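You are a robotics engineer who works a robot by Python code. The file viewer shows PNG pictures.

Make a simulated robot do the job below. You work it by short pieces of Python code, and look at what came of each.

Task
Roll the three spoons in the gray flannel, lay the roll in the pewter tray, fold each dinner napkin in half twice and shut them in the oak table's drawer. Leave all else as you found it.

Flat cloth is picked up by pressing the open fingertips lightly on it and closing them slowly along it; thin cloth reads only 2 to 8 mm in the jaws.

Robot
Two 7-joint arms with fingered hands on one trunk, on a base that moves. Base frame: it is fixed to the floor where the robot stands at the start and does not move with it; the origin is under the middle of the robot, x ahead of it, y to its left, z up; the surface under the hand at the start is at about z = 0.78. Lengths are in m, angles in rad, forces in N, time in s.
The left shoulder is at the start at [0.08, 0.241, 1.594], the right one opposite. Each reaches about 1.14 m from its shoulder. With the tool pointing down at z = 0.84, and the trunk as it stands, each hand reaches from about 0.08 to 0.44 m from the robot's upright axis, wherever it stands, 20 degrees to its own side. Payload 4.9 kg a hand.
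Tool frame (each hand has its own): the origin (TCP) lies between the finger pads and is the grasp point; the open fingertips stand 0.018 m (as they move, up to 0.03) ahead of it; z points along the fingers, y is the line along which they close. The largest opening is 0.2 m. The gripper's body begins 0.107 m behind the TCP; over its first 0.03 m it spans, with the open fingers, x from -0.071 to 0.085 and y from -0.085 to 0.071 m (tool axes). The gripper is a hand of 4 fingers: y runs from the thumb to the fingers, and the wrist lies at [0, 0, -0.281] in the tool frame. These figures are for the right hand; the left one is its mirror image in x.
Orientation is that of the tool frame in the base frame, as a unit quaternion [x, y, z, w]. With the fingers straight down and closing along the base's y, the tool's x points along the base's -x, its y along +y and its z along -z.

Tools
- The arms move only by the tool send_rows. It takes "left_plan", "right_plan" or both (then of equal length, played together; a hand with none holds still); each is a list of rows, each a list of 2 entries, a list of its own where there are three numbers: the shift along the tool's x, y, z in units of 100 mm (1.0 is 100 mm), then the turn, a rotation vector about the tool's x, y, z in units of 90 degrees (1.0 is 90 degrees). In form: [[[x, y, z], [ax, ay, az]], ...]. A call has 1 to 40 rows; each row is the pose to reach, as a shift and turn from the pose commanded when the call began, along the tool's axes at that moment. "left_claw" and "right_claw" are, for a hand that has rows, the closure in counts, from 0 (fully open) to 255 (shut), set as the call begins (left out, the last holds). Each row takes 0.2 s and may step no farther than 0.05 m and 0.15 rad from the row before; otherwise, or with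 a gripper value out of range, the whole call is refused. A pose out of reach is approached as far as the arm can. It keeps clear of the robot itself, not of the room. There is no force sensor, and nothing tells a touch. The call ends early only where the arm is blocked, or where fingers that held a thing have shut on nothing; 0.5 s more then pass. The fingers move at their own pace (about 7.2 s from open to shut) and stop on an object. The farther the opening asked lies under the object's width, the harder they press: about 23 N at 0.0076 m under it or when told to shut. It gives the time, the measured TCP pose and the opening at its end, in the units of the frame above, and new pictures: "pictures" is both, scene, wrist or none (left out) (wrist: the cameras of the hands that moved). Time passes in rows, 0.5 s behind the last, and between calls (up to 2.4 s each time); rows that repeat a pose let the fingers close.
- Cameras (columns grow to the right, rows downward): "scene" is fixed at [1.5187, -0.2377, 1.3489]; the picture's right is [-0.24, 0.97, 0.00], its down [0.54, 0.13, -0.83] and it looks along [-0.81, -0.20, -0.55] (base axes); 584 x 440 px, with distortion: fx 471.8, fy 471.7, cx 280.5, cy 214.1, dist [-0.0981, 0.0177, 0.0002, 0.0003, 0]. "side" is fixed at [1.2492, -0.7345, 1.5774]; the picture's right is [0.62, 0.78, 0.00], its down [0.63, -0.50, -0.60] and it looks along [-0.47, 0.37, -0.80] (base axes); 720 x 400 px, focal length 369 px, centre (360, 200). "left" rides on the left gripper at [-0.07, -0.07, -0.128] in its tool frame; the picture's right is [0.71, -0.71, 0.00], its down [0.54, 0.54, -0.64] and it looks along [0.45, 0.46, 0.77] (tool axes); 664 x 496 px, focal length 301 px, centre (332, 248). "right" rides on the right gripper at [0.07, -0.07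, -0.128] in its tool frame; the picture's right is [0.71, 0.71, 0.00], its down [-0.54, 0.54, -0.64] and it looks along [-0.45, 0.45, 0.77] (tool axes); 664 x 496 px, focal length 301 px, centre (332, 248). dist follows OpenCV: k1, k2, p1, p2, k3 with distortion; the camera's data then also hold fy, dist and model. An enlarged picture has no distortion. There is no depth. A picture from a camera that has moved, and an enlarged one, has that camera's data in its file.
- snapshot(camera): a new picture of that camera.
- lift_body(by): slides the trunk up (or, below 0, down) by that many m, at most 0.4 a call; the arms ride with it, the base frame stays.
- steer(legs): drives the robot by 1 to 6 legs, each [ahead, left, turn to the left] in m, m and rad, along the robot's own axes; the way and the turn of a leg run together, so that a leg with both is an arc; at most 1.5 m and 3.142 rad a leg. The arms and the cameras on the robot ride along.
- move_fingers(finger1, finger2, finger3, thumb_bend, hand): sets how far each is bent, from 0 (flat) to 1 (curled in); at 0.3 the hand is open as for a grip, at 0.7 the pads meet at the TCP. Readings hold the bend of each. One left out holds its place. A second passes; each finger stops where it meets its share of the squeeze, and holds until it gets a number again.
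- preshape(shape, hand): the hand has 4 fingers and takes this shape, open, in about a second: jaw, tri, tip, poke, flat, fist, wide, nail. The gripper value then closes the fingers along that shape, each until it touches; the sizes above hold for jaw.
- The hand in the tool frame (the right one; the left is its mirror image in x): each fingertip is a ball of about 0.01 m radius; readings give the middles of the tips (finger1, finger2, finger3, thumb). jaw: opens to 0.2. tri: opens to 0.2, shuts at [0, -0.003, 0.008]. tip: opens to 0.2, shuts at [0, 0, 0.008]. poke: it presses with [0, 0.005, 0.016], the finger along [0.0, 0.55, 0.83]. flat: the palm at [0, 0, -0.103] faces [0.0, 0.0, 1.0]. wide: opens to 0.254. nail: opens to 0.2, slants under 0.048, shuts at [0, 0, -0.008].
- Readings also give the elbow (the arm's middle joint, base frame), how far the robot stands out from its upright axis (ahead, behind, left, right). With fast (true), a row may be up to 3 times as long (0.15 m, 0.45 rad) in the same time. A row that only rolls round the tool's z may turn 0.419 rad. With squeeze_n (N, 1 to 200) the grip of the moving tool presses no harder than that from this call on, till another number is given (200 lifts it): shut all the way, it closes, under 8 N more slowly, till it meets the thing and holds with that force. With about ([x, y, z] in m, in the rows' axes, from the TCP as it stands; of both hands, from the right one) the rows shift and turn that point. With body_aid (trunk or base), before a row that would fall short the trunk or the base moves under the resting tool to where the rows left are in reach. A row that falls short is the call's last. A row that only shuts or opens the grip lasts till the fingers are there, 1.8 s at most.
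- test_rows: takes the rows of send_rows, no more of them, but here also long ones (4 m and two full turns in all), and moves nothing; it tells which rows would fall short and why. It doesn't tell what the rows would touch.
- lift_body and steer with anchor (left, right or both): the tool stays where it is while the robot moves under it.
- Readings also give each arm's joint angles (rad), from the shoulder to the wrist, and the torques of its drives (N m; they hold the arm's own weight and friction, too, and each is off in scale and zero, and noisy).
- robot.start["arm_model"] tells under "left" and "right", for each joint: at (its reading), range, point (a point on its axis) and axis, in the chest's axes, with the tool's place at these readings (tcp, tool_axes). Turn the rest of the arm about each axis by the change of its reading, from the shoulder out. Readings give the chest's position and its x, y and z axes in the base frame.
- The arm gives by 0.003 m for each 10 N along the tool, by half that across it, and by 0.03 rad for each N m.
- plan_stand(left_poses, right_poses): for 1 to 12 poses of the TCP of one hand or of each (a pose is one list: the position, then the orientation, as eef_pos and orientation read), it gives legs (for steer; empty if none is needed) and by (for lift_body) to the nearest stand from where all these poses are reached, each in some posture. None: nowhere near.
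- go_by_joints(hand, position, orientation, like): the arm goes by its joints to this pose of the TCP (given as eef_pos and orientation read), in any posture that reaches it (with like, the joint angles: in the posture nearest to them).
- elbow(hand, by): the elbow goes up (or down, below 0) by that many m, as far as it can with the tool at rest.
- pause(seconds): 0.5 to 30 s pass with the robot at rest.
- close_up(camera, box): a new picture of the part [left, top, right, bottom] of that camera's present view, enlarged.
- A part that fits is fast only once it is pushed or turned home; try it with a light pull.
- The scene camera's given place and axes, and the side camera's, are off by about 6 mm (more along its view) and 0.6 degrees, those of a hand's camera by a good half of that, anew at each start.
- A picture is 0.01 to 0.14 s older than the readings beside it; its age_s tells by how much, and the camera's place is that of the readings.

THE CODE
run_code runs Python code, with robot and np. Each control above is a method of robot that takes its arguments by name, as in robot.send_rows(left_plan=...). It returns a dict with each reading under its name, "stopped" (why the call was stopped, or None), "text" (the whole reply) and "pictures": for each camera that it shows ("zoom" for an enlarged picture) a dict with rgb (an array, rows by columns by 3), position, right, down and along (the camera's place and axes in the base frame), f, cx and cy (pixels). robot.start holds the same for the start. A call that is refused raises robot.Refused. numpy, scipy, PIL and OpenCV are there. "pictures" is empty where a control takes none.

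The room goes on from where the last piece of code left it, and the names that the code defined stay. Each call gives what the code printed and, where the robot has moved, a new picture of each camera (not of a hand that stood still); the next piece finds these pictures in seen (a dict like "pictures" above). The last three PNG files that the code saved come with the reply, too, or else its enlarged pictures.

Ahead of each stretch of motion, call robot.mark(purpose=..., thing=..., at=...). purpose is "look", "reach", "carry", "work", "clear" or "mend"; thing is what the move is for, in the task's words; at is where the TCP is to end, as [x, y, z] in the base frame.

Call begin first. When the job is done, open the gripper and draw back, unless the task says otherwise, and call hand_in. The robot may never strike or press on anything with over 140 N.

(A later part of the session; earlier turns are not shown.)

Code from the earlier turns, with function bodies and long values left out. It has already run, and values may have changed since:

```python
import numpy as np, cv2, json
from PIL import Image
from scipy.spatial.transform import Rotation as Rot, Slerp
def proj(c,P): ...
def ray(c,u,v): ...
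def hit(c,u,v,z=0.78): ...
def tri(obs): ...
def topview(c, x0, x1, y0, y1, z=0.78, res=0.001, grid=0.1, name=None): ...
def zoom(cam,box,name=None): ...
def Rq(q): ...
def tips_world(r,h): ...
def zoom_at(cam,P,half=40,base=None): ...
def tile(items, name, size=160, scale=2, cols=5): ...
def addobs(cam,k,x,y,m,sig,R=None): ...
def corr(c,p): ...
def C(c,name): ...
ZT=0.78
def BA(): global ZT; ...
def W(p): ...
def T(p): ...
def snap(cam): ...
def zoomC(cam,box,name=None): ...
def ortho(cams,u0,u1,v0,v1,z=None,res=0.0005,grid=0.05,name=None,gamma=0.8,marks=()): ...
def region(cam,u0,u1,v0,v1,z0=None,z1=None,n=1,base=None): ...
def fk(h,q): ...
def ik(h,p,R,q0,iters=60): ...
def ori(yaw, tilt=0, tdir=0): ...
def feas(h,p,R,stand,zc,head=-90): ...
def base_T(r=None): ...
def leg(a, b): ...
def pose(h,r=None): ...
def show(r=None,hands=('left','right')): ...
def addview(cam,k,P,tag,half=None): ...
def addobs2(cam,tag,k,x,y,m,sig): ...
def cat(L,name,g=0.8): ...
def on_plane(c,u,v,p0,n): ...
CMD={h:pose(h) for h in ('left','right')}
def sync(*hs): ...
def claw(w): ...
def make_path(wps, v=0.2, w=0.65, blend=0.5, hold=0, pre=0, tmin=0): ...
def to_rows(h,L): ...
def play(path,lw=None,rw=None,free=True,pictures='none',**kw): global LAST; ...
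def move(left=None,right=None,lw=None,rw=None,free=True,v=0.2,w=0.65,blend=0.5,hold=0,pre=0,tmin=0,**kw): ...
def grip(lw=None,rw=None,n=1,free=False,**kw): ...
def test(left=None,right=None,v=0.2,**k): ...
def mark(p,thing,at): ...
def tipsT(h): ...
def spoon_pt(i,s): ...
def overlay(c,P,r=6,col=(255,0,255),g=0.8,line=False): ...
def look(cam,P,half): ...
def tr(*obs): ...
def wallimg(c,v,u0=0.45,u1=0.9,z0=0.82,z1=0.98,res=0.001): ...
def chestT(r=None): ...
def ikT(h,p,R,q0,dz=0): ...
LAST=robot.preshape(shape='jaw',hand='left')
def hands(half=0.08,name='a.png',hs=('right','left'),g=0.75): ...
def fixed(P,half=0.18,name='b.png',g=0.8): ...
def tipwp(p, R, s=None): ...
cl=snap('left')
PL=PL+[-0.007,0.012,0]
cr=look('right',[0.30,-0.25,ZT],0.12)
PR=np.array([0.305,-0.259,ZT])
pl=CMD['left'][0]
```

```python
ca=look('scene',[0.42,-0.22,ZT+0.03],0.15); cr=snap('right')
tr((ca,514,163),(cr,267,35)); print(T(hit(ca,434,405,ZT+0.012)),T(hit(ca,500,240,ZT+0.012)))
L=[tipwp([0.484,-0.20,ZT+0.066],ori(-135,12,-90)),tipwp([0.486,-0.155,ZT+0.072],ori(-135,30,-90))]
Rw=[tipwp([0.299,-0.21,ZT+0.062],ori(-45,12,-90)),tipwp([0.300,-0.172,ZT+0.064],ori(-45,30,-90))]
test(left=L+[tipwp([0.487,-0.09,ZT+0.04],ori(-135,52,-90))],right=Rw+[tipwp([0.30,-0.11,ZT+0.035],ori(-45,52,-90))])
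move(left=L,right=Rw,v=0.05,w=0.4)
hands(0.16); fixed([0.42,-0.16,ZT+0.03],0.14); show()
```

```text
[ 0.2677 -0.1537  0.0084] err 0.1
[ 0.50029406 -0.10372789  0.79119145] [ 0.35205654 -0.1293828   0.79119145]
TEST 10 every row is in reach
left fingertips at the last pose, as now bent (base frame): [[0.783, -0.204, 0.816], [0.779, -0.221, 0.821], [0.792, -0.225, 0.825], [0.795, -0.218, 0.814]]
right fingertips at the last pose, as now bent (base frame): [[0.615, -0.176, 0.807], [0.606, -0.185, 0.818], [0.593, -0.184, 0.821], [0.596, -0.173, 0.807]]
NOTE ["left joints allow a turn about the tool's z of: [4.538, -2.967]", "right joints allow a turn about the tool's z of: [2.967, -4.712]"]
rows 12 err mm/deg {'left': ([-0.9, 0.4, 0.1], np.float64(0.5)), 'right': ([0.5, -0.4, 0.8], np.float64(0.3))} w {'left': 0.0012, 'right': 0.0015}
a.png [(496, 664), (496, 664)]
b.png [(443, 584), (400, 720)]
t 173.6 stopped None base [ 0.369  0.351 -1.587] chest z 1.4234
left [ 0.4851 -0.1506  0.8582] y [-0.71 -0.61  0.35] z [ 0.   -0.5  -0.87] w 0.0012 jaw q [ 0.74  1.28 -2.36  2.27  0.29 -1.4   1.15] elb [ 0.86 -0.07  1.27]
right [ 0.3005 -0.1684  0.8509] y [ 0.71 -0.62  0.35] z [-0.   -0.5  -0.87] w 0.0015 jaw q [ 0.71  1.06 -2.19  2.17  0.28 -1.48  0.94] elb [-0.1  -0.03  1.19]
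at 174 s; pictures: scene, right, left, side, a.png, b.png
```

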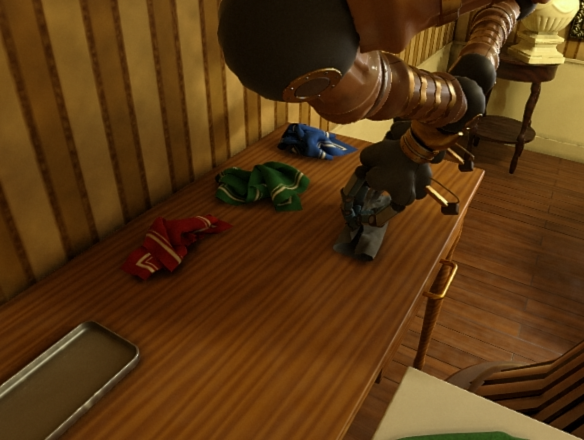

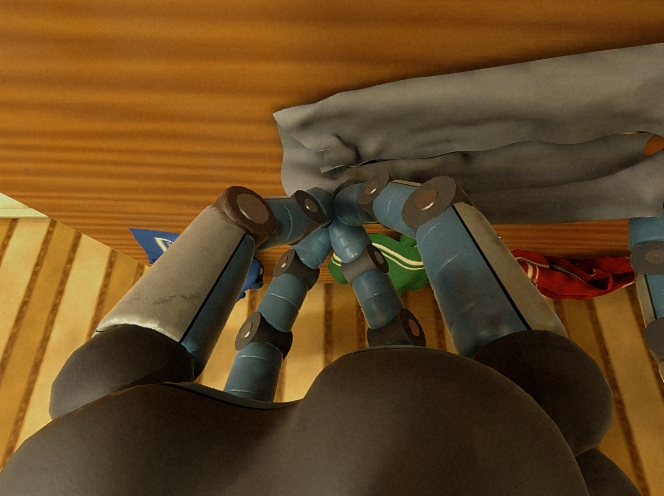

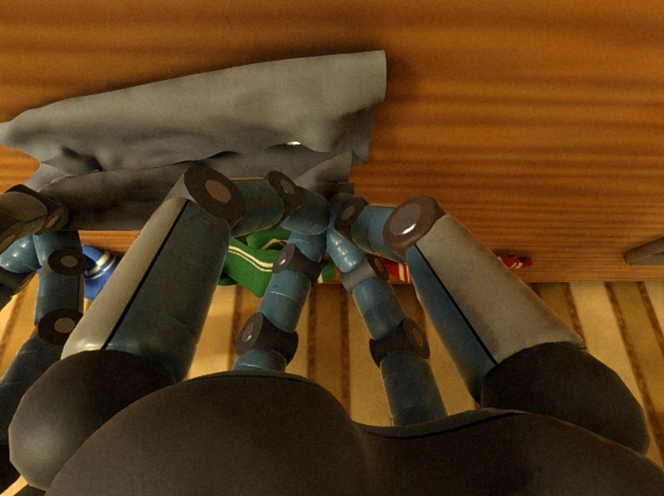

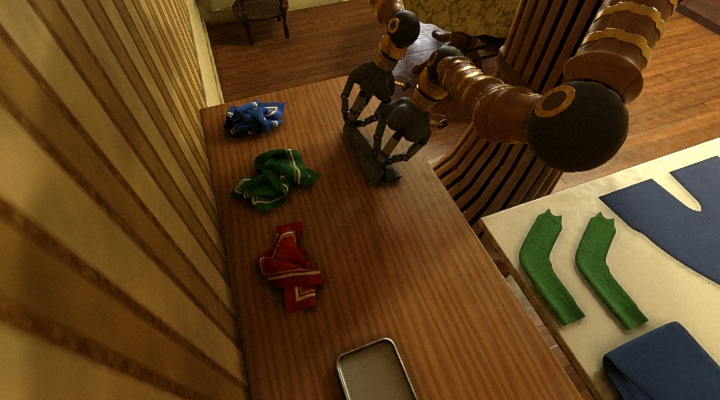

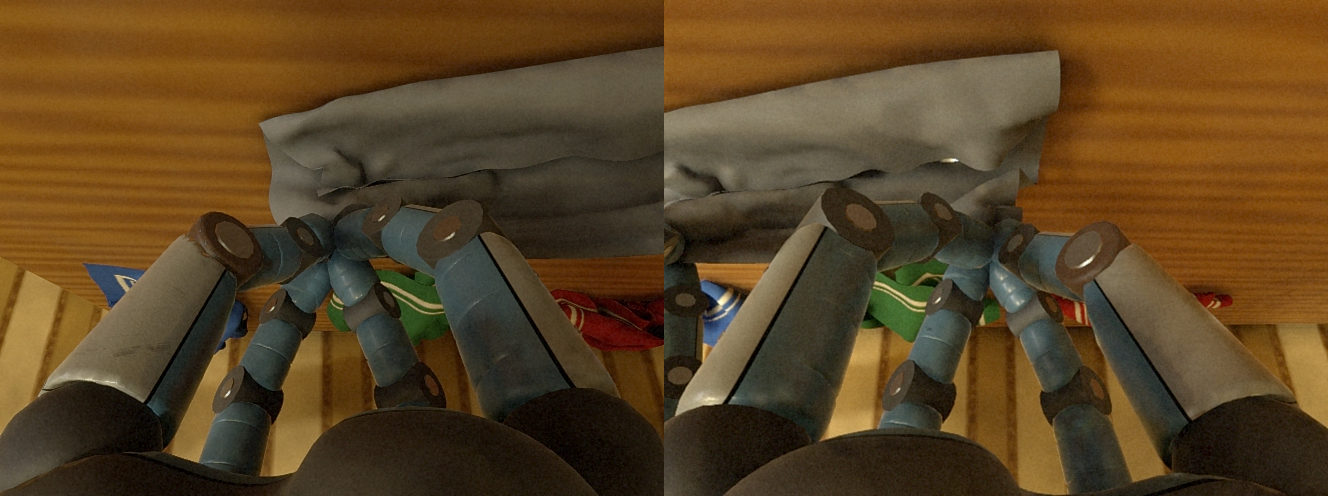

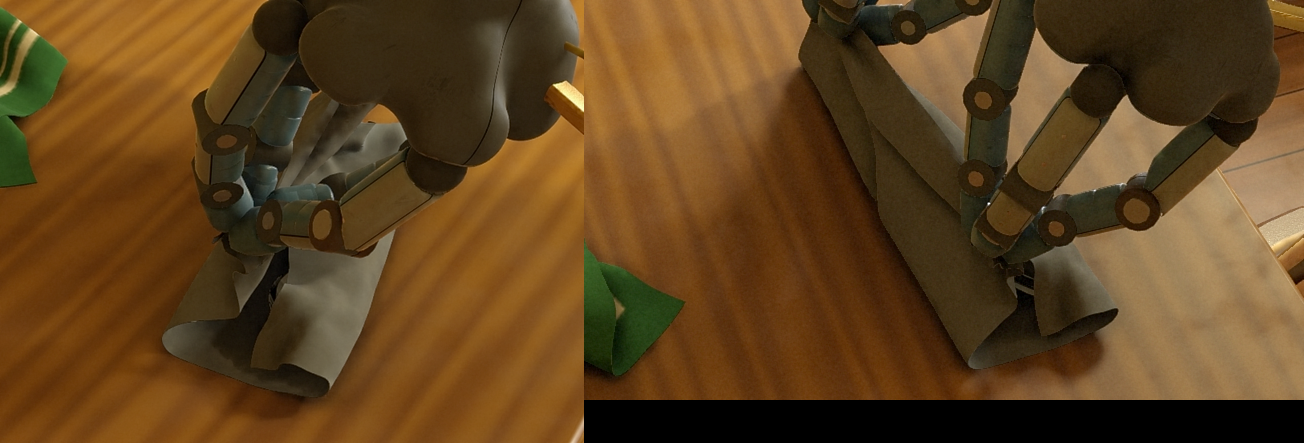

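```python
L=[tipwp([0.488,-0.125,ZT+0.064],ori(-135,45,-90)),tipwp([0.490,-0.098,ZT+0.052],ori(-135,58,-90))]
Rw=[tipwp([0.300,-0.147,ZT+0.058],ori(-45,45,-90)),tipwp([0.300,-0.122,ZT+0.048],ori(-45,58,-90))]
test(left=L,right=Rw)
for h,(p,R) in (('left',L[-1]),('right',Rw[-1])): print(h,'cam',np.round(p+R@[-0.07 if h=='left' else 0.07,-0.07,-0.128]-[0,0,ZT],3))
move(left=L,right=Rw,v=0.04,w=0.35)
hands(0.16); fixed([0.42,-0.13,ZT+0.03],0.14); show()
```

```text
TEST 7 left hand would fall short: row 5, 6, 7 (row 5: joint 3 at its end (1 is at the shoulder); short by 0.015 m and 0.105 rad; another posture of the arm reaches the last pose; with body_aid the robot looks for a place from which the rows are in reach)
left fingertips at the last pose, as now bent (base frame): [[0.783, -0.214, 0.826], [0.779, -0.231, 0.833], [0.792, -0.233, 0.838], [0.794, -0.228, 0.826]]
right fingertips at the last pose, as now bent (base frame): [[0.61, -0.188, 0.818], [0.601, -0.196, 0.831], [0.589, -0.194, 0.834], [0.591, -0.185, 0.819]]
left cam [0.49 0.07 0.04]
right cam [0.3   0.046 0.036]
NOTE ['left hand out of reach, approached as far as the arm can: row 7 (row 7: joint 3 at its end (1 is at the shoulder); short by 0.007 m and 0.052 rad)', "left joints allow a turn about the tool's z of: [4.014, -2.094]", "right joints allow a turn about the tool's z of: [2.443, -4.538]"]
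rows 11 err mm/deg {'left': ([-2.3, -24.1, 11.9], np.float64(11.4)), 'right': ([0.5, -17.7, 7.6], np.float64(8.5))} w {'left': 0.0012, 'right': 0.0015}
t 175.5 stopped None base [ 0.369  0.351 -1.587] chest z 1.4238
left [ 0.4877 -0.1153  0.8473] y [-0.7  -0.49  0.52] z [ 0.   -0.73 -0.69] w 0.0012 jaw q [ 0.94  1.02 -2.56  2.28 -0.3  -1.58  1.08] elb [0.88 0.03 1.16]
right [ 0.3005 -0.1329  0.839 ] y [ 0.71 -0.45  0.54] z [ 0.01 -0.76 -0.65] w 0.0015 jaw q [ 0.69  0.98 -2.46  2.16 -0.25 -1.64  1.15] elb [-0.09 -0.01  1.15]
Traceback (most recent call last):
  File "code58", line 6, in <module>
    move(left=L,right=Rw,v=0.04,w=0.35)
    ~~~~^^^^^^^^^^^^^^^^^^^^^^^^^^^^^^^
  File "code13", line 51, in move
    return play(make_path(wps,v,w,blend,hold,pre,tmin),lw,rw,free,**kw)
  File "code13", line 46, in play
    if bad: sync(*hs); show(); raise RuntimeError(f"stopped: {LAST['stopped']}")
                               ^^^^^^^^^^^^^^^^^^^^^^^^^^^^^^^^^^^^^^^^^^^^^^^^^
RuntimeError: stopped: None
at 176 s; pictures: scene, right, left, side
```

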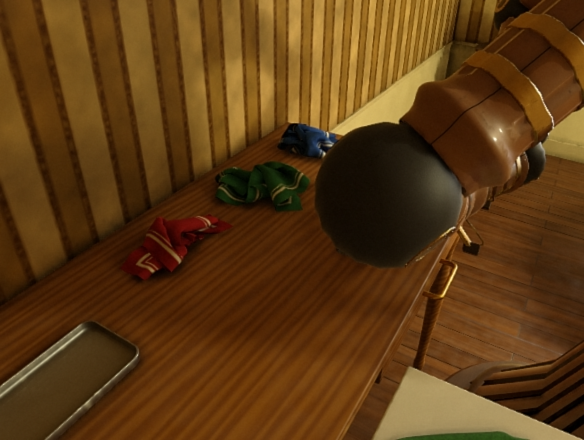

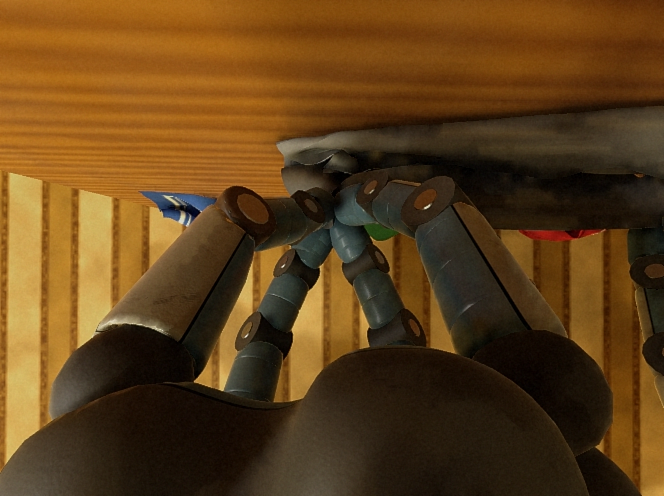

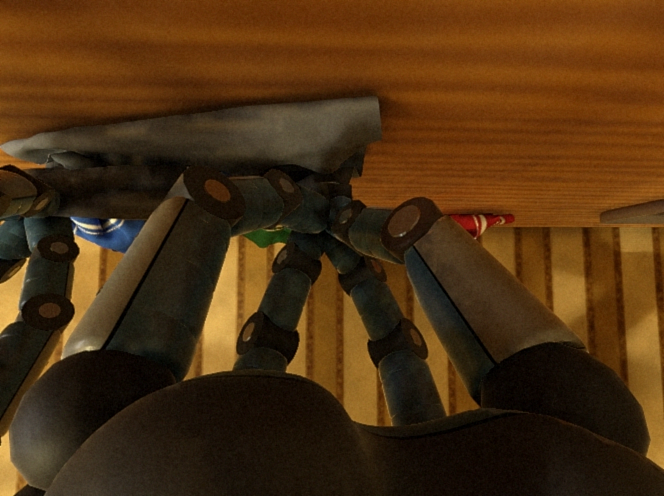

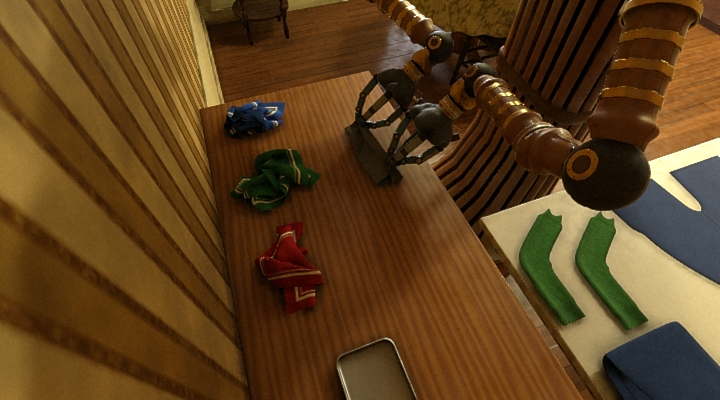

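```python
_move=move
def move(left=None,right=None,lw=None,rw=None,free=True,v=0.2,w=0.65,blend=0.5,hold=0,pre=0,tmin=0,check=True,**kw):
    wps={h:x for h,x in (('left',left),('right',right)) if x}
    path=make_path(wps,v,w,blend,hold,pre,tmin)
    if check:
        N=len(next(iter(path.values()))); idx=list(range(N)) if N<=40 else list(np.round(np.linspace(0,N-1,40)).astype(int))
        r=robot.test_rows(**{h+'_plan':to_rows(h,[L[i] for i in idx]) for h,L in path.items()})
        if 'every row is in reach' not in r['text']: raise RuntimeError('NOT MOVED: '+r['text'].split('\n')[0])
    return play(path,lw,rw,free,**kw)
_play_src=None
import builtins
def print(*a,**k):
    if a and a[0]=='NOTE':
        b=[l for l in a[1] if 'joints allow a turn' not in l]
        if b: builtins.print('NOTE',b)
    else: builtins.print(*a,**k)
c=look('side',[0.40,-0.14,ZT+0.03],0.17); Image.fromarray(cv2.resize(np.clip(255*(c['rgb']/255.)**0.55,0,255).astype(np.uint8),None,fx=1.6,fy=1.6)).save('a.png')
hands(0.2,'b.png',g=0.5);
```

```text
b.png [(496, 664), (496, 664)]
at 176 s; pictures: a.png, b.png
```

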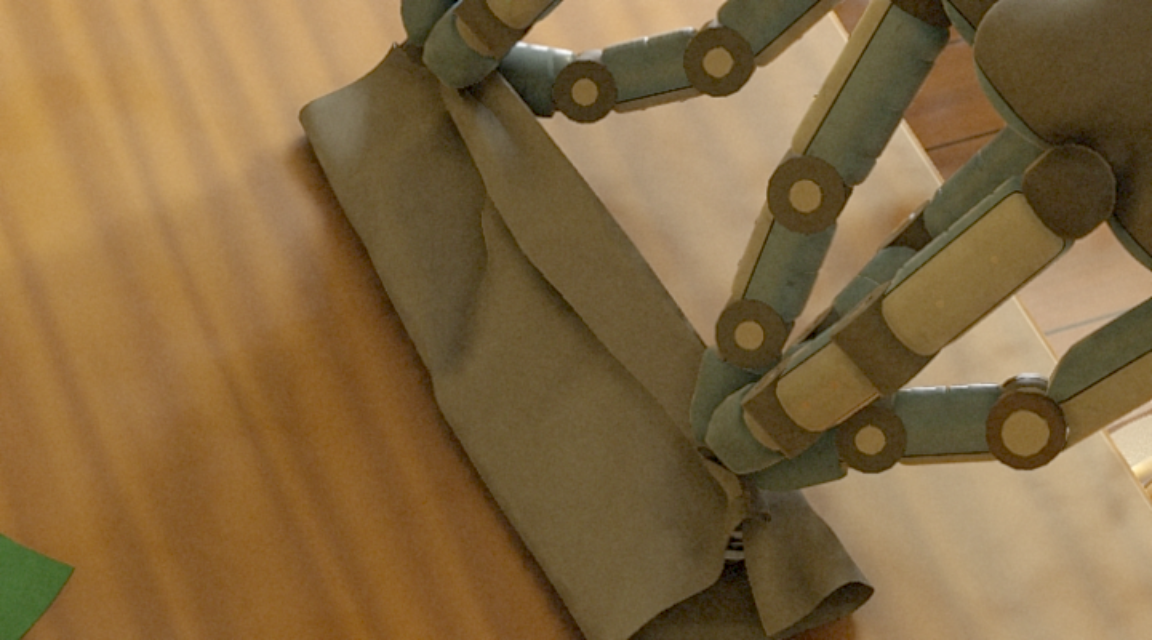

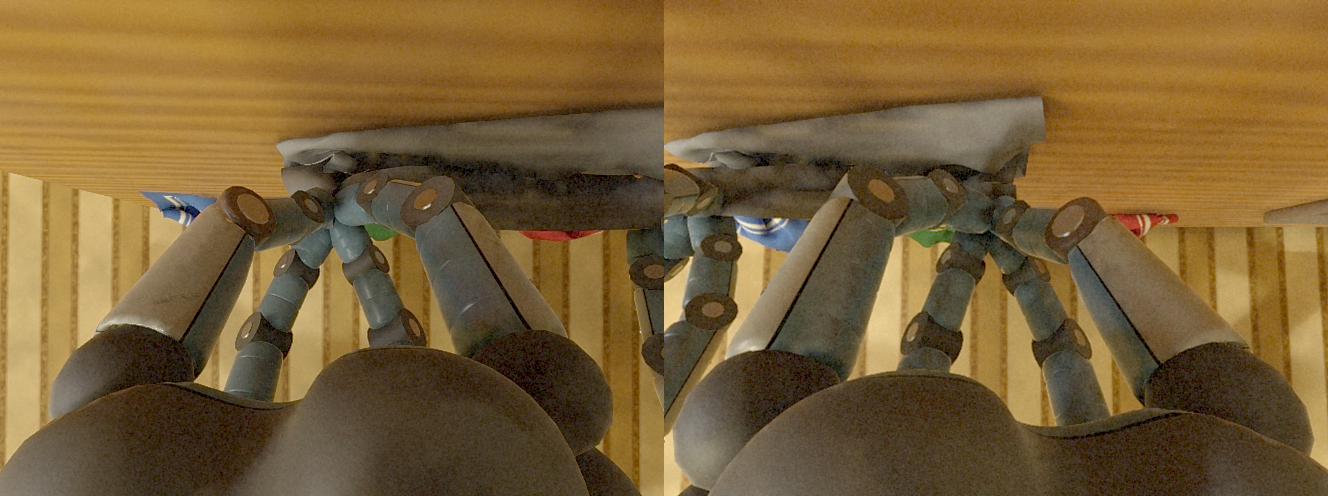

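```python
for t_ in (52,45,40,35):
    L=[tipwp([0.490,-0.090,ZT+0.044],ori(-135,t_,-90))]; Rw=[tipwp([0.300,-0.116,ZT+0.038],ori(-45,t_,-90))]
    path=make_path({'left':L,'right':Rw},0.03); r=robot.test_rows(**{h+'_plan':to_rows(h,x) for h,x in path.items()}); print(t_,r['text'].split('\n')[0])
for t_ in (52,60):
  for q0 in ([0.94,1.02,-2.5,2.28,-0.3,-1.58,1.08],[1.2,0.5,-2.2,2.28,-0.6,-1.8,0.8]):
    q,e,el=ikT('left',*tipwp([0.490,-0.090,ZT+0.046],ori(-135,t_,-90)),q0); print(t_,np.round(q,2),round(e,4),np.round(el,2))
```

```text
52 left hand would fall short: row 2, 3, 4, 5, 6, 7, 8, 9 (row 2: joint 3 at its end (1 is at the shoulder); short by 0.006 m and 0.0 rad; another posture of the arm reaches the last pose; with body_aid the robot looks for a place from which the rows are in reach)
45 left hand would fall short: row 2, 3, 4, 5, 6, 7, 8, 9 (row 2: joint 3 at its end (1 is at the shoulder); short by 0.004 m and 0.0 rad; another posture of the arm reaches the last pose; with body_aid the robot looks for a place from which the rows are in reach)
40 left hand would fall short: row 5, 6, 7, 8, 9 (row 5: joint 3 at its end (1 is at the shoulder); short by 0.007 m and 0.017 rad; another posture of the arm reaches the last pose; with body_aid the robot looks for a place from which the rows are in reach)
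35 every row is in reach
52 [ 0.72  1.03 -2.5   2.23 -0.25 -1.77  1.21] 0.0639 [0.85 0.08 1.1 ]
52 [ 0.83  0.89 -2.2   2.22 -0.08 -1.77  0.86] 0.1422 [0.8  0.11 1.05]
60 [ 0.72  1.   -2.5   2.16 -0.31 -1.74  1.21] 0.081 [0.83 0.08 1.08]
60 [ 0.97  0.66 -2.2   2.14 -0.35 -1.73  0.64] 0.16 [ 0.8  -0.01  1.13]
at 176 s; pictures: scene, side
```

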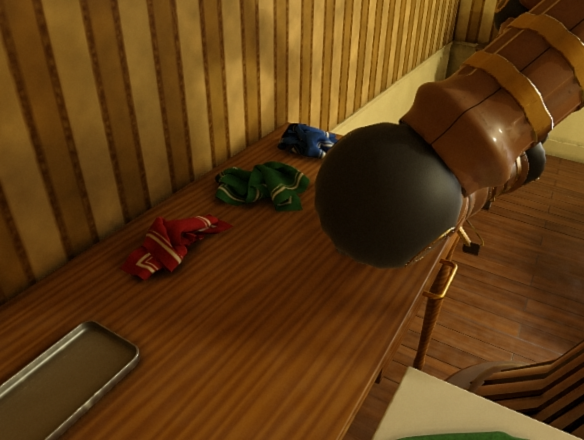

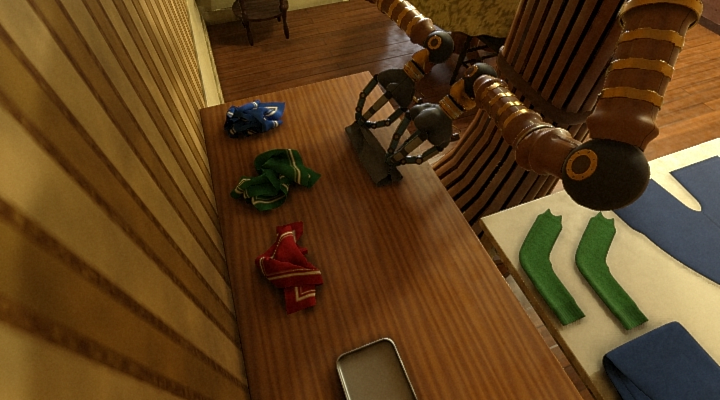

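```python
def oris(h,t_,sp): return Rot.from_euler('z',-sp if h=='left' else sp,degrees=True).as_matrix()@ori(-135 if h=='left' else -45,t_,-90)
for t_,sp in ((55,15),(55,25),(62,25),(62,35),(70,35)):
    L=[tipwp([0.490,-0.095,ZT+0.052],oris('left',t_,sp))]; Rw=[tipwp([0.300,-0.118,ZT+0.05],oris('right',t_,sp))]
    path=make_path({'left':L,'right':Rw},0.03); r=robot.test_rows(**{h+'_plan':to_rows(h,x) for h,x in path.items()}); print(t_,sp,r['text'].split('\n')[0])
```

```text
55 15 left hand would fall short: row 2, 3, 4, 5, 6, 7, 8 (row 2: joint 3 at its end (1 is at the shoulder); short by 0.005 m and 0.035 rad; another posture of the arm reaches the last pose; with body_aid the robot looks for a place from which the rows are in reach)
55 25 left hand would fall short: row 2, 3, 4, 5, 6, 7, 8 (row 2: joint 3 at its end (1 is at the shoulder); short by 0.004 m and 0.07 rad; another posture of the arm reaches the last pose; with body_aid the robot looks for a place from which the rows are in reach)
62 25 left hand would fall short: row 2, 3, 4, 5, 6, 7, 8 (row 2: joint 3 at its end (1 is at the shoulder); short by 0.006 m and 0.07 rad; another posture of the arm reaches the last pose; with body_aid the robot looks for a place from which the rows are in reach)
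62 35 left hand would fall short: row 2, 3, 4, 5, 6, 7, 8 (row 2: joint 3 at its end (1 is at the shoulder); short by 0.004 m and 0.087 rad; another posture of the arm reaches the last pose; with body_aid the robot looks for a place from which the rows are in reach)
70 35 left hand would fall short: row 2, 3, 4, 5, 6, 7, 8, 9 (row 2: joint 3 at its end (1 is at the shoulder); short by 0.004 m and 0.087 rad; another posture of the arm reaches the last pose; with body_aid the robot looks for a place from which the rows are in reach)
at 176 s; pictures: scene, side
```

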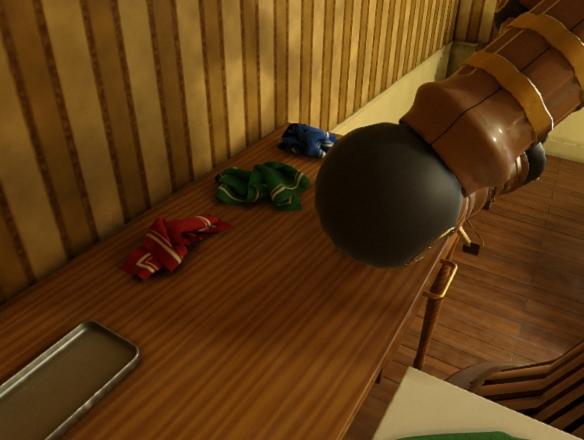

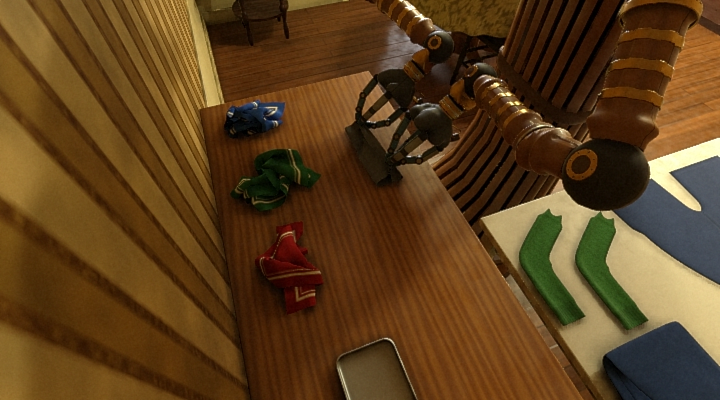

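```python
mark('work','gray flannel',[0.49,-0.09,ZT+0.055])
LAST=robot.steer(legs=[[-0.13,0,0]],anchor='both'); sync(); show()
print([l for l in LAST['text'].split('\n') if not l.startswith(('time','left_','right_','trunk travel','robot x','stands out','chest '))])
for t_ in (55,62,70):
    L=[tipwp([0.490,-0.100,ZT+0.056],oris('left',t_,0))]; Rw=[tipwp([0.300,-0.12,ZT+0.056],oris('right',t_,0))]
    path=make_path({'left':L,'right':Rw},0.03); r=robot.test_rows(**{h+'_plan':to_rows(h,x) for h,x in path.items()}); print(t_,r['text'].split('\n')[0])
```

```text
t 179.7 stopped None base [ 0.367  0.478 -1.588] chest z 1.4232
left [ 0.4879 -0.1174  0.8465] y [-0.7  -0.49  0.52] z [ 0.   -0.73 -0.69] w 0.0012 jaw q [ 0.88  1.08 -2.32  2.09 -0.1  -1.37  0.99] elb [0.88 0.12 1.19]
right [ 0.3013 -0.1342  0.8377] y [ 0.71 -0.45  0.54] z [ 0.01 -0.76 -0.65] w 0.0015 jaw q [ 0.65  1.06 -2.27  1.98 -0.1  -1.41  1.08] elb [-0.08  0.09  1.18]
[]
55 every row is in reach
62 every row is in reach
70 every row is in reach
at 180 s; pictures: scene, side
```

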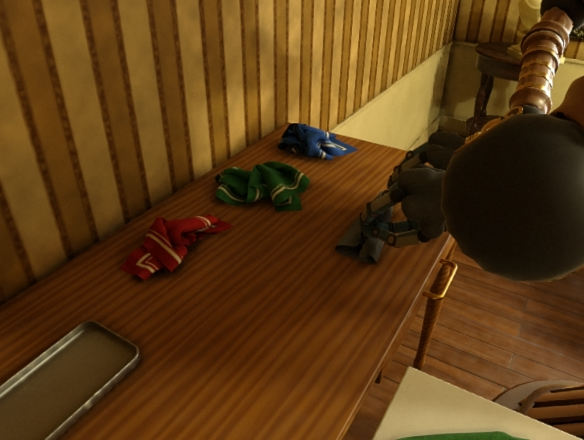

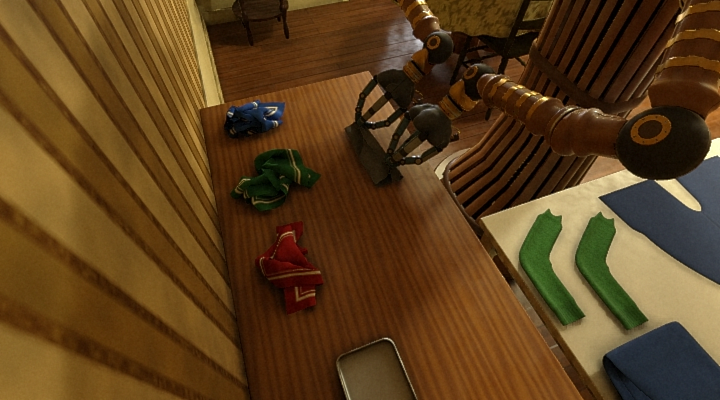

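```python
L=[tipwp([0.490,-0.098,ZT+0.056],oris('left',70,0))]; Rw=[tipwp([0.300,-0.117,ZT+0.055],oris('right',70,0))]
move(left=L,right=Rw,v=0.03,w=0.3)
hands(0.2,g=0.55); fixed([0.42,-0.13,ZT+0.03],0.13,g=0.6); show()
```

```text
rows 10 err mm/deg {'left': ([-2.1, 0.4, 0.3], np.float64(0.4)), 'right': ([1.7, 0.5, 0.7], np.float64(0.2))} w {'left': 0.0012, 'right': 0.0015}
a.png [(496, 664), (496, 664)]
b.png [(443, 584), (400, 720)]
t 182.2 stopped None base [ 0.367  0.478 -1.588] chest z 1.4234
left [ 0.4879 -0.0901  0.8382] y [-0.7  -0.24  0.67] z [-0.   -0.94 -0.35] w 0.0012 jaw q [ 0.89  0.94 -2.56  1.96 -0.7  -1.52  1.2 ] elb [0.85 0.16 1.13]
right [ 0.3017 -0.1089  0.8376] y [ 0.71 -0.24  0.66] z [ 0.   -0.94 -0.35] w 0.0015 jaw q [ 0.62  0.95 -2.44  1.88 -0.56 -1.6   1.25] elb [-0.06  0.11  1.14]
at 182 s; pictures: scene, right, left, side, a.png, b.png
```

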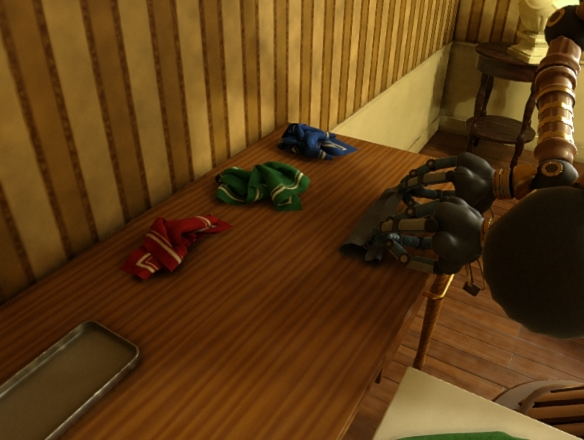

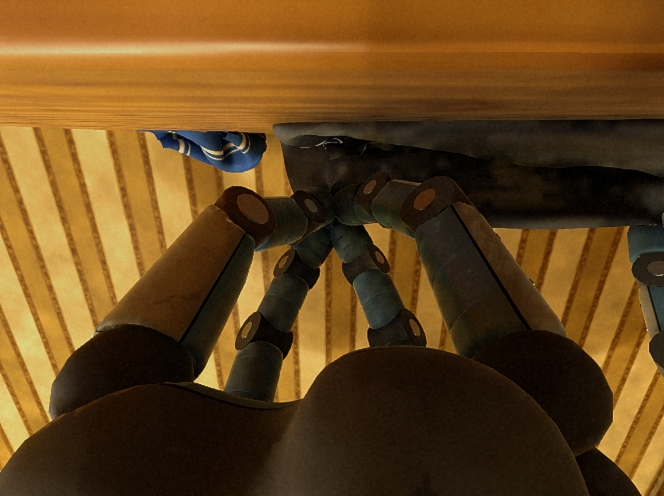

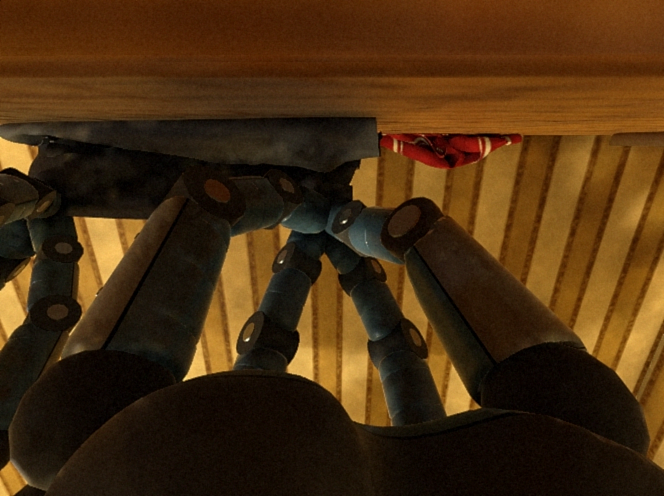

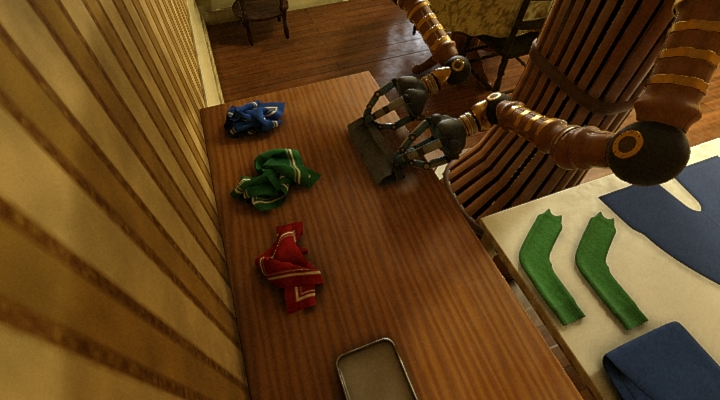

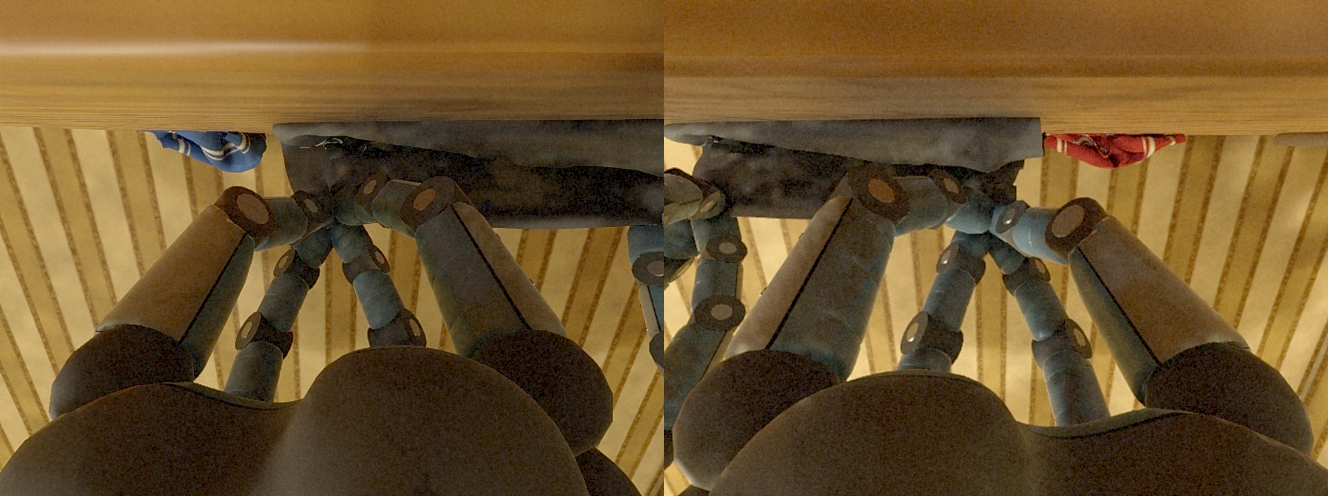

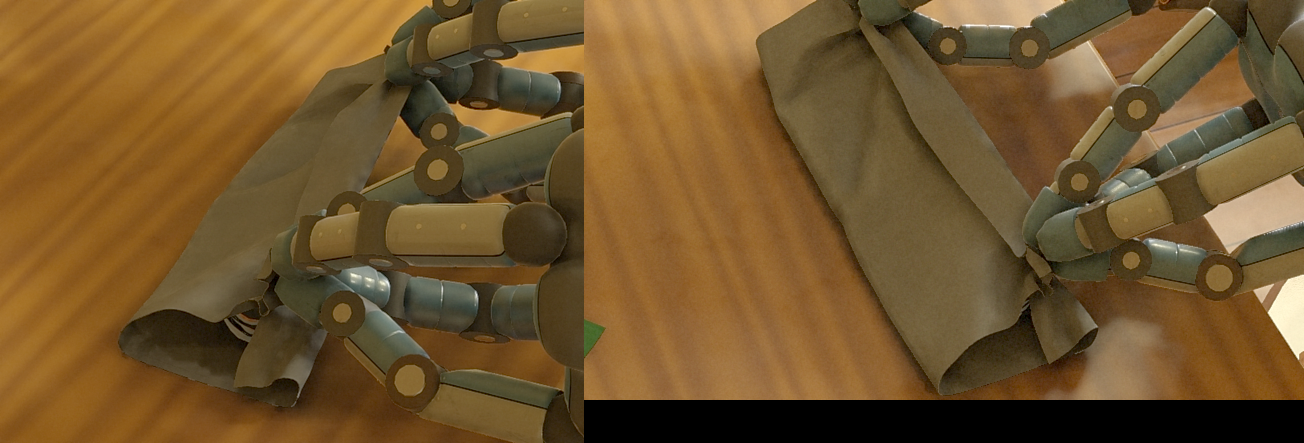

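```python
ca=look('scene',[0.39,-0.12,ZT+0.05],0.07); cb=look('side',[0.39,-0.12,ZT+0.05],0.11); cat([ca['rgb'],cb['rgb']],'a.png',0.6)
cc_=look('scene',[0.48,-0.14,ZT+0.025],0.065); cd=look('side',[0.48,-0.14,ZT+0.025],0.10); cat([cc_['rgb'],cd['rgb']],'b.png',0.6)
c1=look('right',[0.39,-0.11,ZT+0.04],0.07); c2=look('left',[0.39,-0.11,ZT+0.04],0.07); cat([c1['rgb'],c2['rgb']],'c.png',0.4)
```

```text
a.png [(443, 584), (400, 720)]
b.png [(443, 584), (400, 720)]
c.png [(496, 664), (496, 664)]
at 182 s; pictures: a.png, b.png, c.png
```

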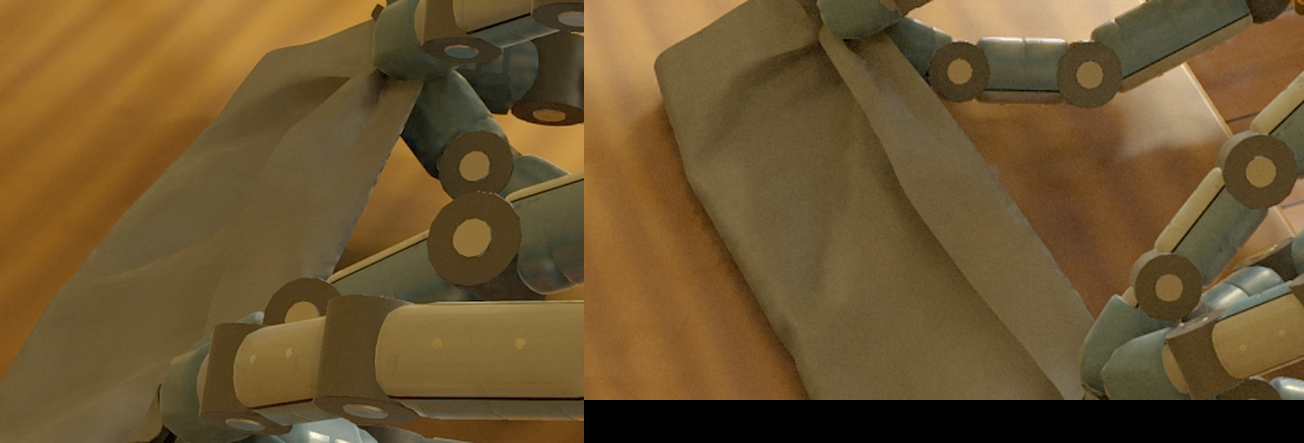

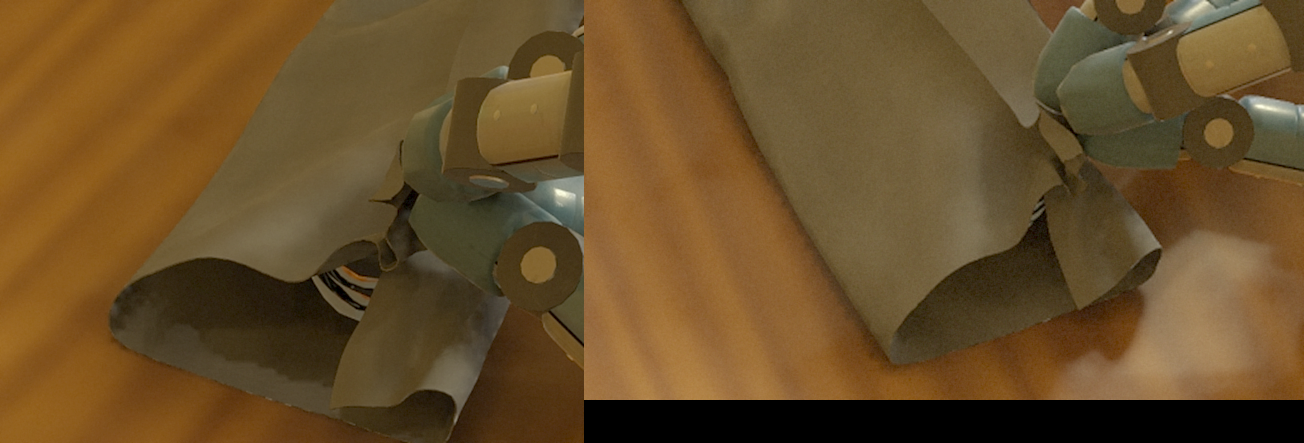

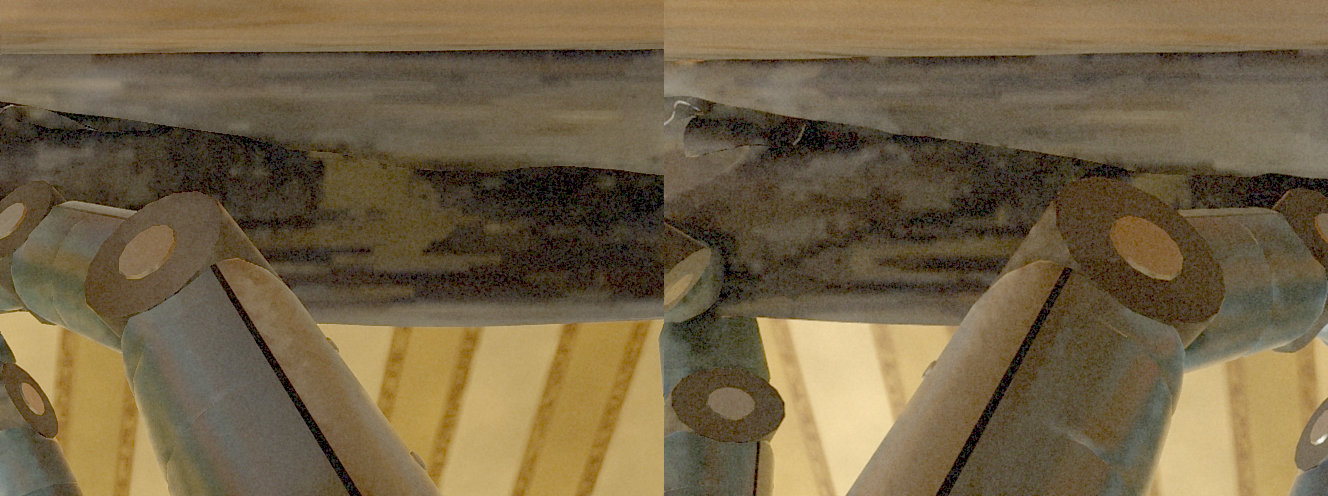

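```python
print('front fold end');tr((cc_,112,325),(cd,309,355)); print('inner hem corner');tr((cc_,333,407),(cd,494,308)); print('rear fold end');tr((cc_,458,408),(cd,576,258)); print('bowl');tr((cc_,350,296),(cd,456,210))
print('front line (z=0.012)',[np.round(T(hit(cb,u-584,v,ZT+0.012)),3) for u,v in ((658,70),(690,185),(790,345))],np.round(T(hit(cd,735-584,95,ZT+0.012)),3))
print('hem mid');tr((ca,372,190),(cb,1010-584,200))
cr=snap('right'); cl=snap('left'); print('rear R', T(hit(cr,275,124,ZT)), 'rear L',T(hit(cl,377,117,ZT)))
```

```text
front fold end
Traceback (most recent call last):
  File "code65", line 2, in <module>
    print('front fold end');tr((cc_,112,325),(cd,309,355)); print('inner hem corner');tr((cc_,333,407),(cd,494,308)); print('rear fold end');tr((cc_,458,408),(cd,576,258)); print('bowl');tr((cc_,350,296),(cd,456,210))
                            ~~^^^^^^^^^^^^^^^^^^^^^^^^^^^^
  File "code17", line 3, in tr
    P,e=tri(list(obs)); p=T(P); print(np.round(p-[0,0,ZT],4),'err',round(max(e)*1000,1)); return p
                                ~~~~~^^^^^^^^^^^^^^^^^^^^^^^^^^^^^^^^^^^^^^^^^^^^^^^^^^^
  File "code59", line 14, in print
    if a and a[0]=='NOTE':
             ^^^^^^^^^^^^
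ValueError: The truth value of an array with more than one element is ambiguous. Use a.any() or a.all()
at 182 s; pictures: none, as the robot has not moved
```

```python
def print(*a,**k):
    if a and isinstance(a[0],str) and a[0]=='NOTE':
        b=[l for l in a[1] if 'joints allow a turn' not in l]
        if b: builtins.print('NOTE',b)
    else: builtins.print(*a,**k)
print('front fold end');tr((cc_,112,325),(cd,309,355)); print('inner hem corner');tr((cc_,333,407),(cd,494,308)); print('rear fold end');tr((cc_,458,408),(cd,576,258)); print('bowl');tr((cc_,350,296),(cd,456,210))
print('front line (z=0.012)',[np.round(T(hit(cb,u-584,v,ZT+0.012)),3) for u,v in ((658,70),(690,185),(790,345))],np.round(T(hit(cd,735-584,95,ZT+0.012)),3))
print('hem mid');tr((ca,372,190),(cb,1010-584,200))
```

```text
front fold end
[ 0.5118 -0.1671  0.0061] err 0.3
inner hem corner
[ 0.5142 -0.1126  0.0069] err 0.2
rear fold end
[ 0.5102 -0.0866  0.0144] err 1.0
bowl
[ 0.4943 -0.1174  0.025 ] err 2.3
front line (z=0.012) [array([ 0.265, -0.172,  0.791]), array([ 0.32 , -0.18 ,  0.791]), array([ 0.397, -0.174,  0.791])] [ 0.411 -0.176  0.791]
hem mid
[ 0.4009 -0.1027  0.0641] err 7.5
at 182 s; pictures: none, as the robot has not moved
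```

```python
L=[tipwp([0.489,-0.062,ZT+0.040],oris('left',55,0))]; Rw=[tipwp([0.301,-0.092,ZT+0.038],oris('right',55,0))]
move(left=L,right=Rw,v=0.025,w=0.3)
ca,cb=fixed([0.42,-0.11,ZT+0.025],0.13,g=0.6); hands(0.2,g=0.55); show()
```

```text
rows 11 err mm/deg {'left': ([-1.0, 0.2, 0.3], np.float64(0.2)), 'right': ([0.7, 0.5, 0.3], np.float64(0.5))} w {'left': 0.0012, 'right': 0.0015}
b.png [(443, 584), (400, 720)]
a.png [(496, 664), (496, 664)]
t 184.6 stopped None base [ 0.367  0.478 -1.588] chest z 1.4235
left [ 0.488  -0.0553  0.8241] y [-0.71 -0.4   0.58] z [-0.   -0.82 -0.57] w 0.0012 jaw q [ 0.92  0.98 -2.52  2.09 -0.44 -1.48  1.11] elb [0.87 0.16 1.15]
right [ 0.3017 -0.0849  0.8221] y [ 0.71 -0.4   0.58] z [ 0.01 -0.82 -0.57] w 0.0015 jaw q [ 0.67  0.98 -2.4   1.99 -0.31 -1.51  1.15] elb [-0.08  0.11  1.15]
at 185 s; pictures: scene, right, left, side, b.png, a.png
```

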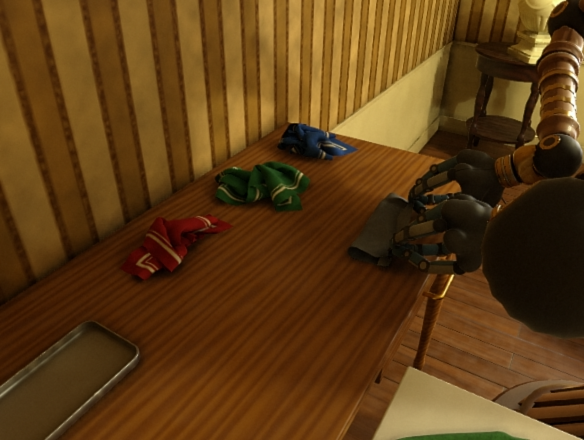

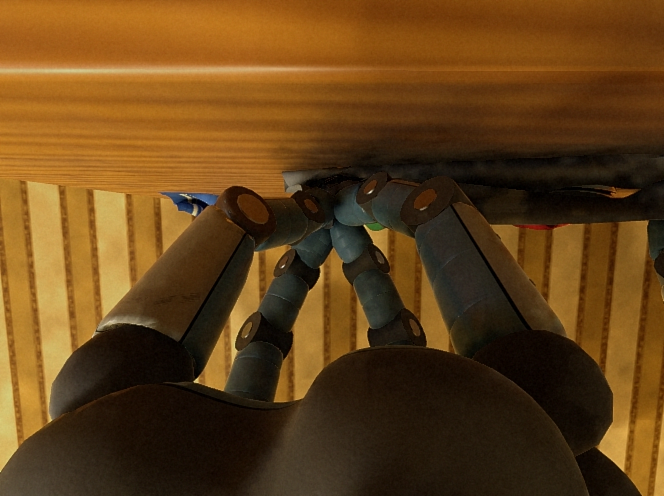

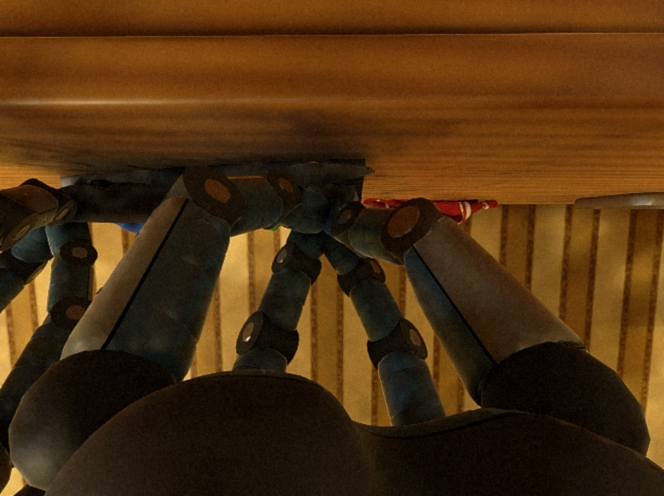

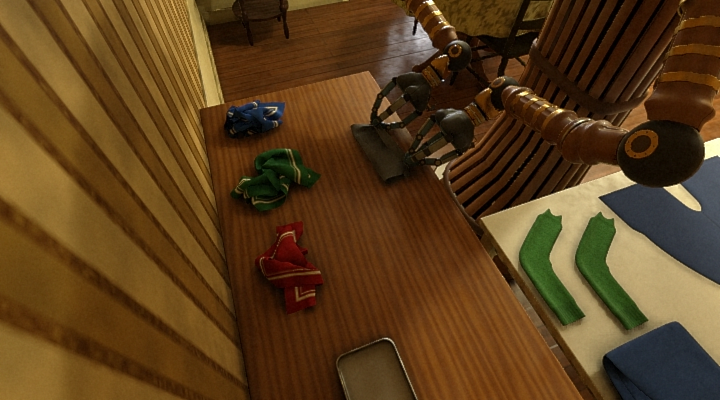

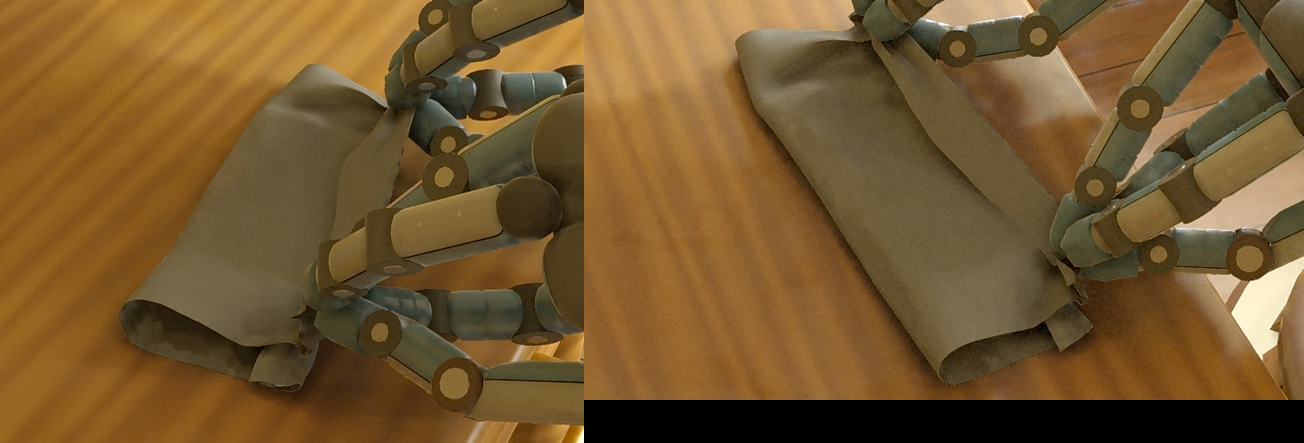

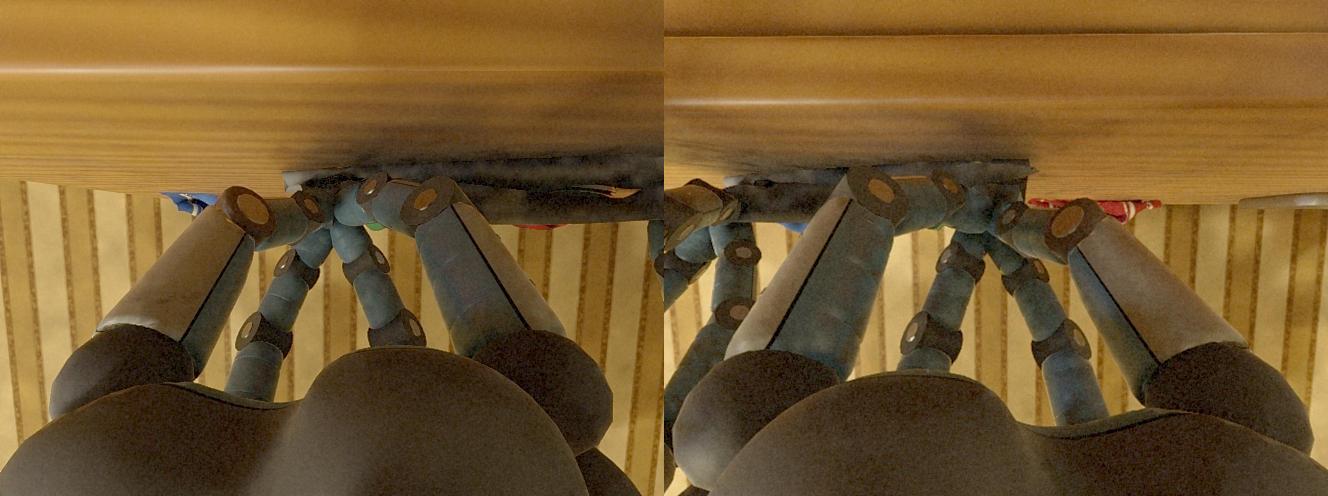

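```python
print('front fold end');tr((ca,121,318),(cb,357,372)); print('inner hem corner');tr((ca,250,381),(cb,478,351)); print('rear');tr((ca,303,385),(cb,509,324))
print('front line',[np.round(T(hit(cb,u-584,v,ZT+0.012)),3) for u,v in ((737,42),(756,110),(820,205),(870,275),(920,345))])
c1=look('scene',[0.49,-0.115,ZT+0.02],0.06); c2=look('side',[0.49,-0.115,ZT+0.02],0.09); cat([c1['rgb'],c2['rgb']],'a.png',0.5)
c3=look('right',[0.44,-0.10,ZT+0.02],0.06); c4=look('left',[0.33,-0.13,ZT+0.015],0.08); cat([c3['rgb'],c4['rgb']],'b.png',0.45)
c5=look('right',[0.29,-0.13,ZT+0.015],0.05); c6=look('left',[0.48,-0.09,ZT+0.015],0.05); cat([c5['rgb'],c6['rgb']],'c.png',0.45)
```

```text
front fold end
[ 0.5135 -0.1487  0.0146] err 0.2
inner hem corner
[ 0.5161 -0.0873  0.0077] err 0.1
rear
[ 0.507  -0.067   0.0084] err 0.3
front line [array([ 0.266, -0.162,  0.791]), array([ 0.318, -0.17 ,  0.791]), array([ 0.392, -0.163,  0.791]), array([ 0.444, -0.157,  0.791]), array([ 0.493, -0.151,  0.791])]
a.png [(443, 584), (400, 720)]
b.png [(496, 664), (496, 664)]
c.png [(496, 664), (496, 664)]
at 185 s; pictures: a.png, b.png, c.png
```

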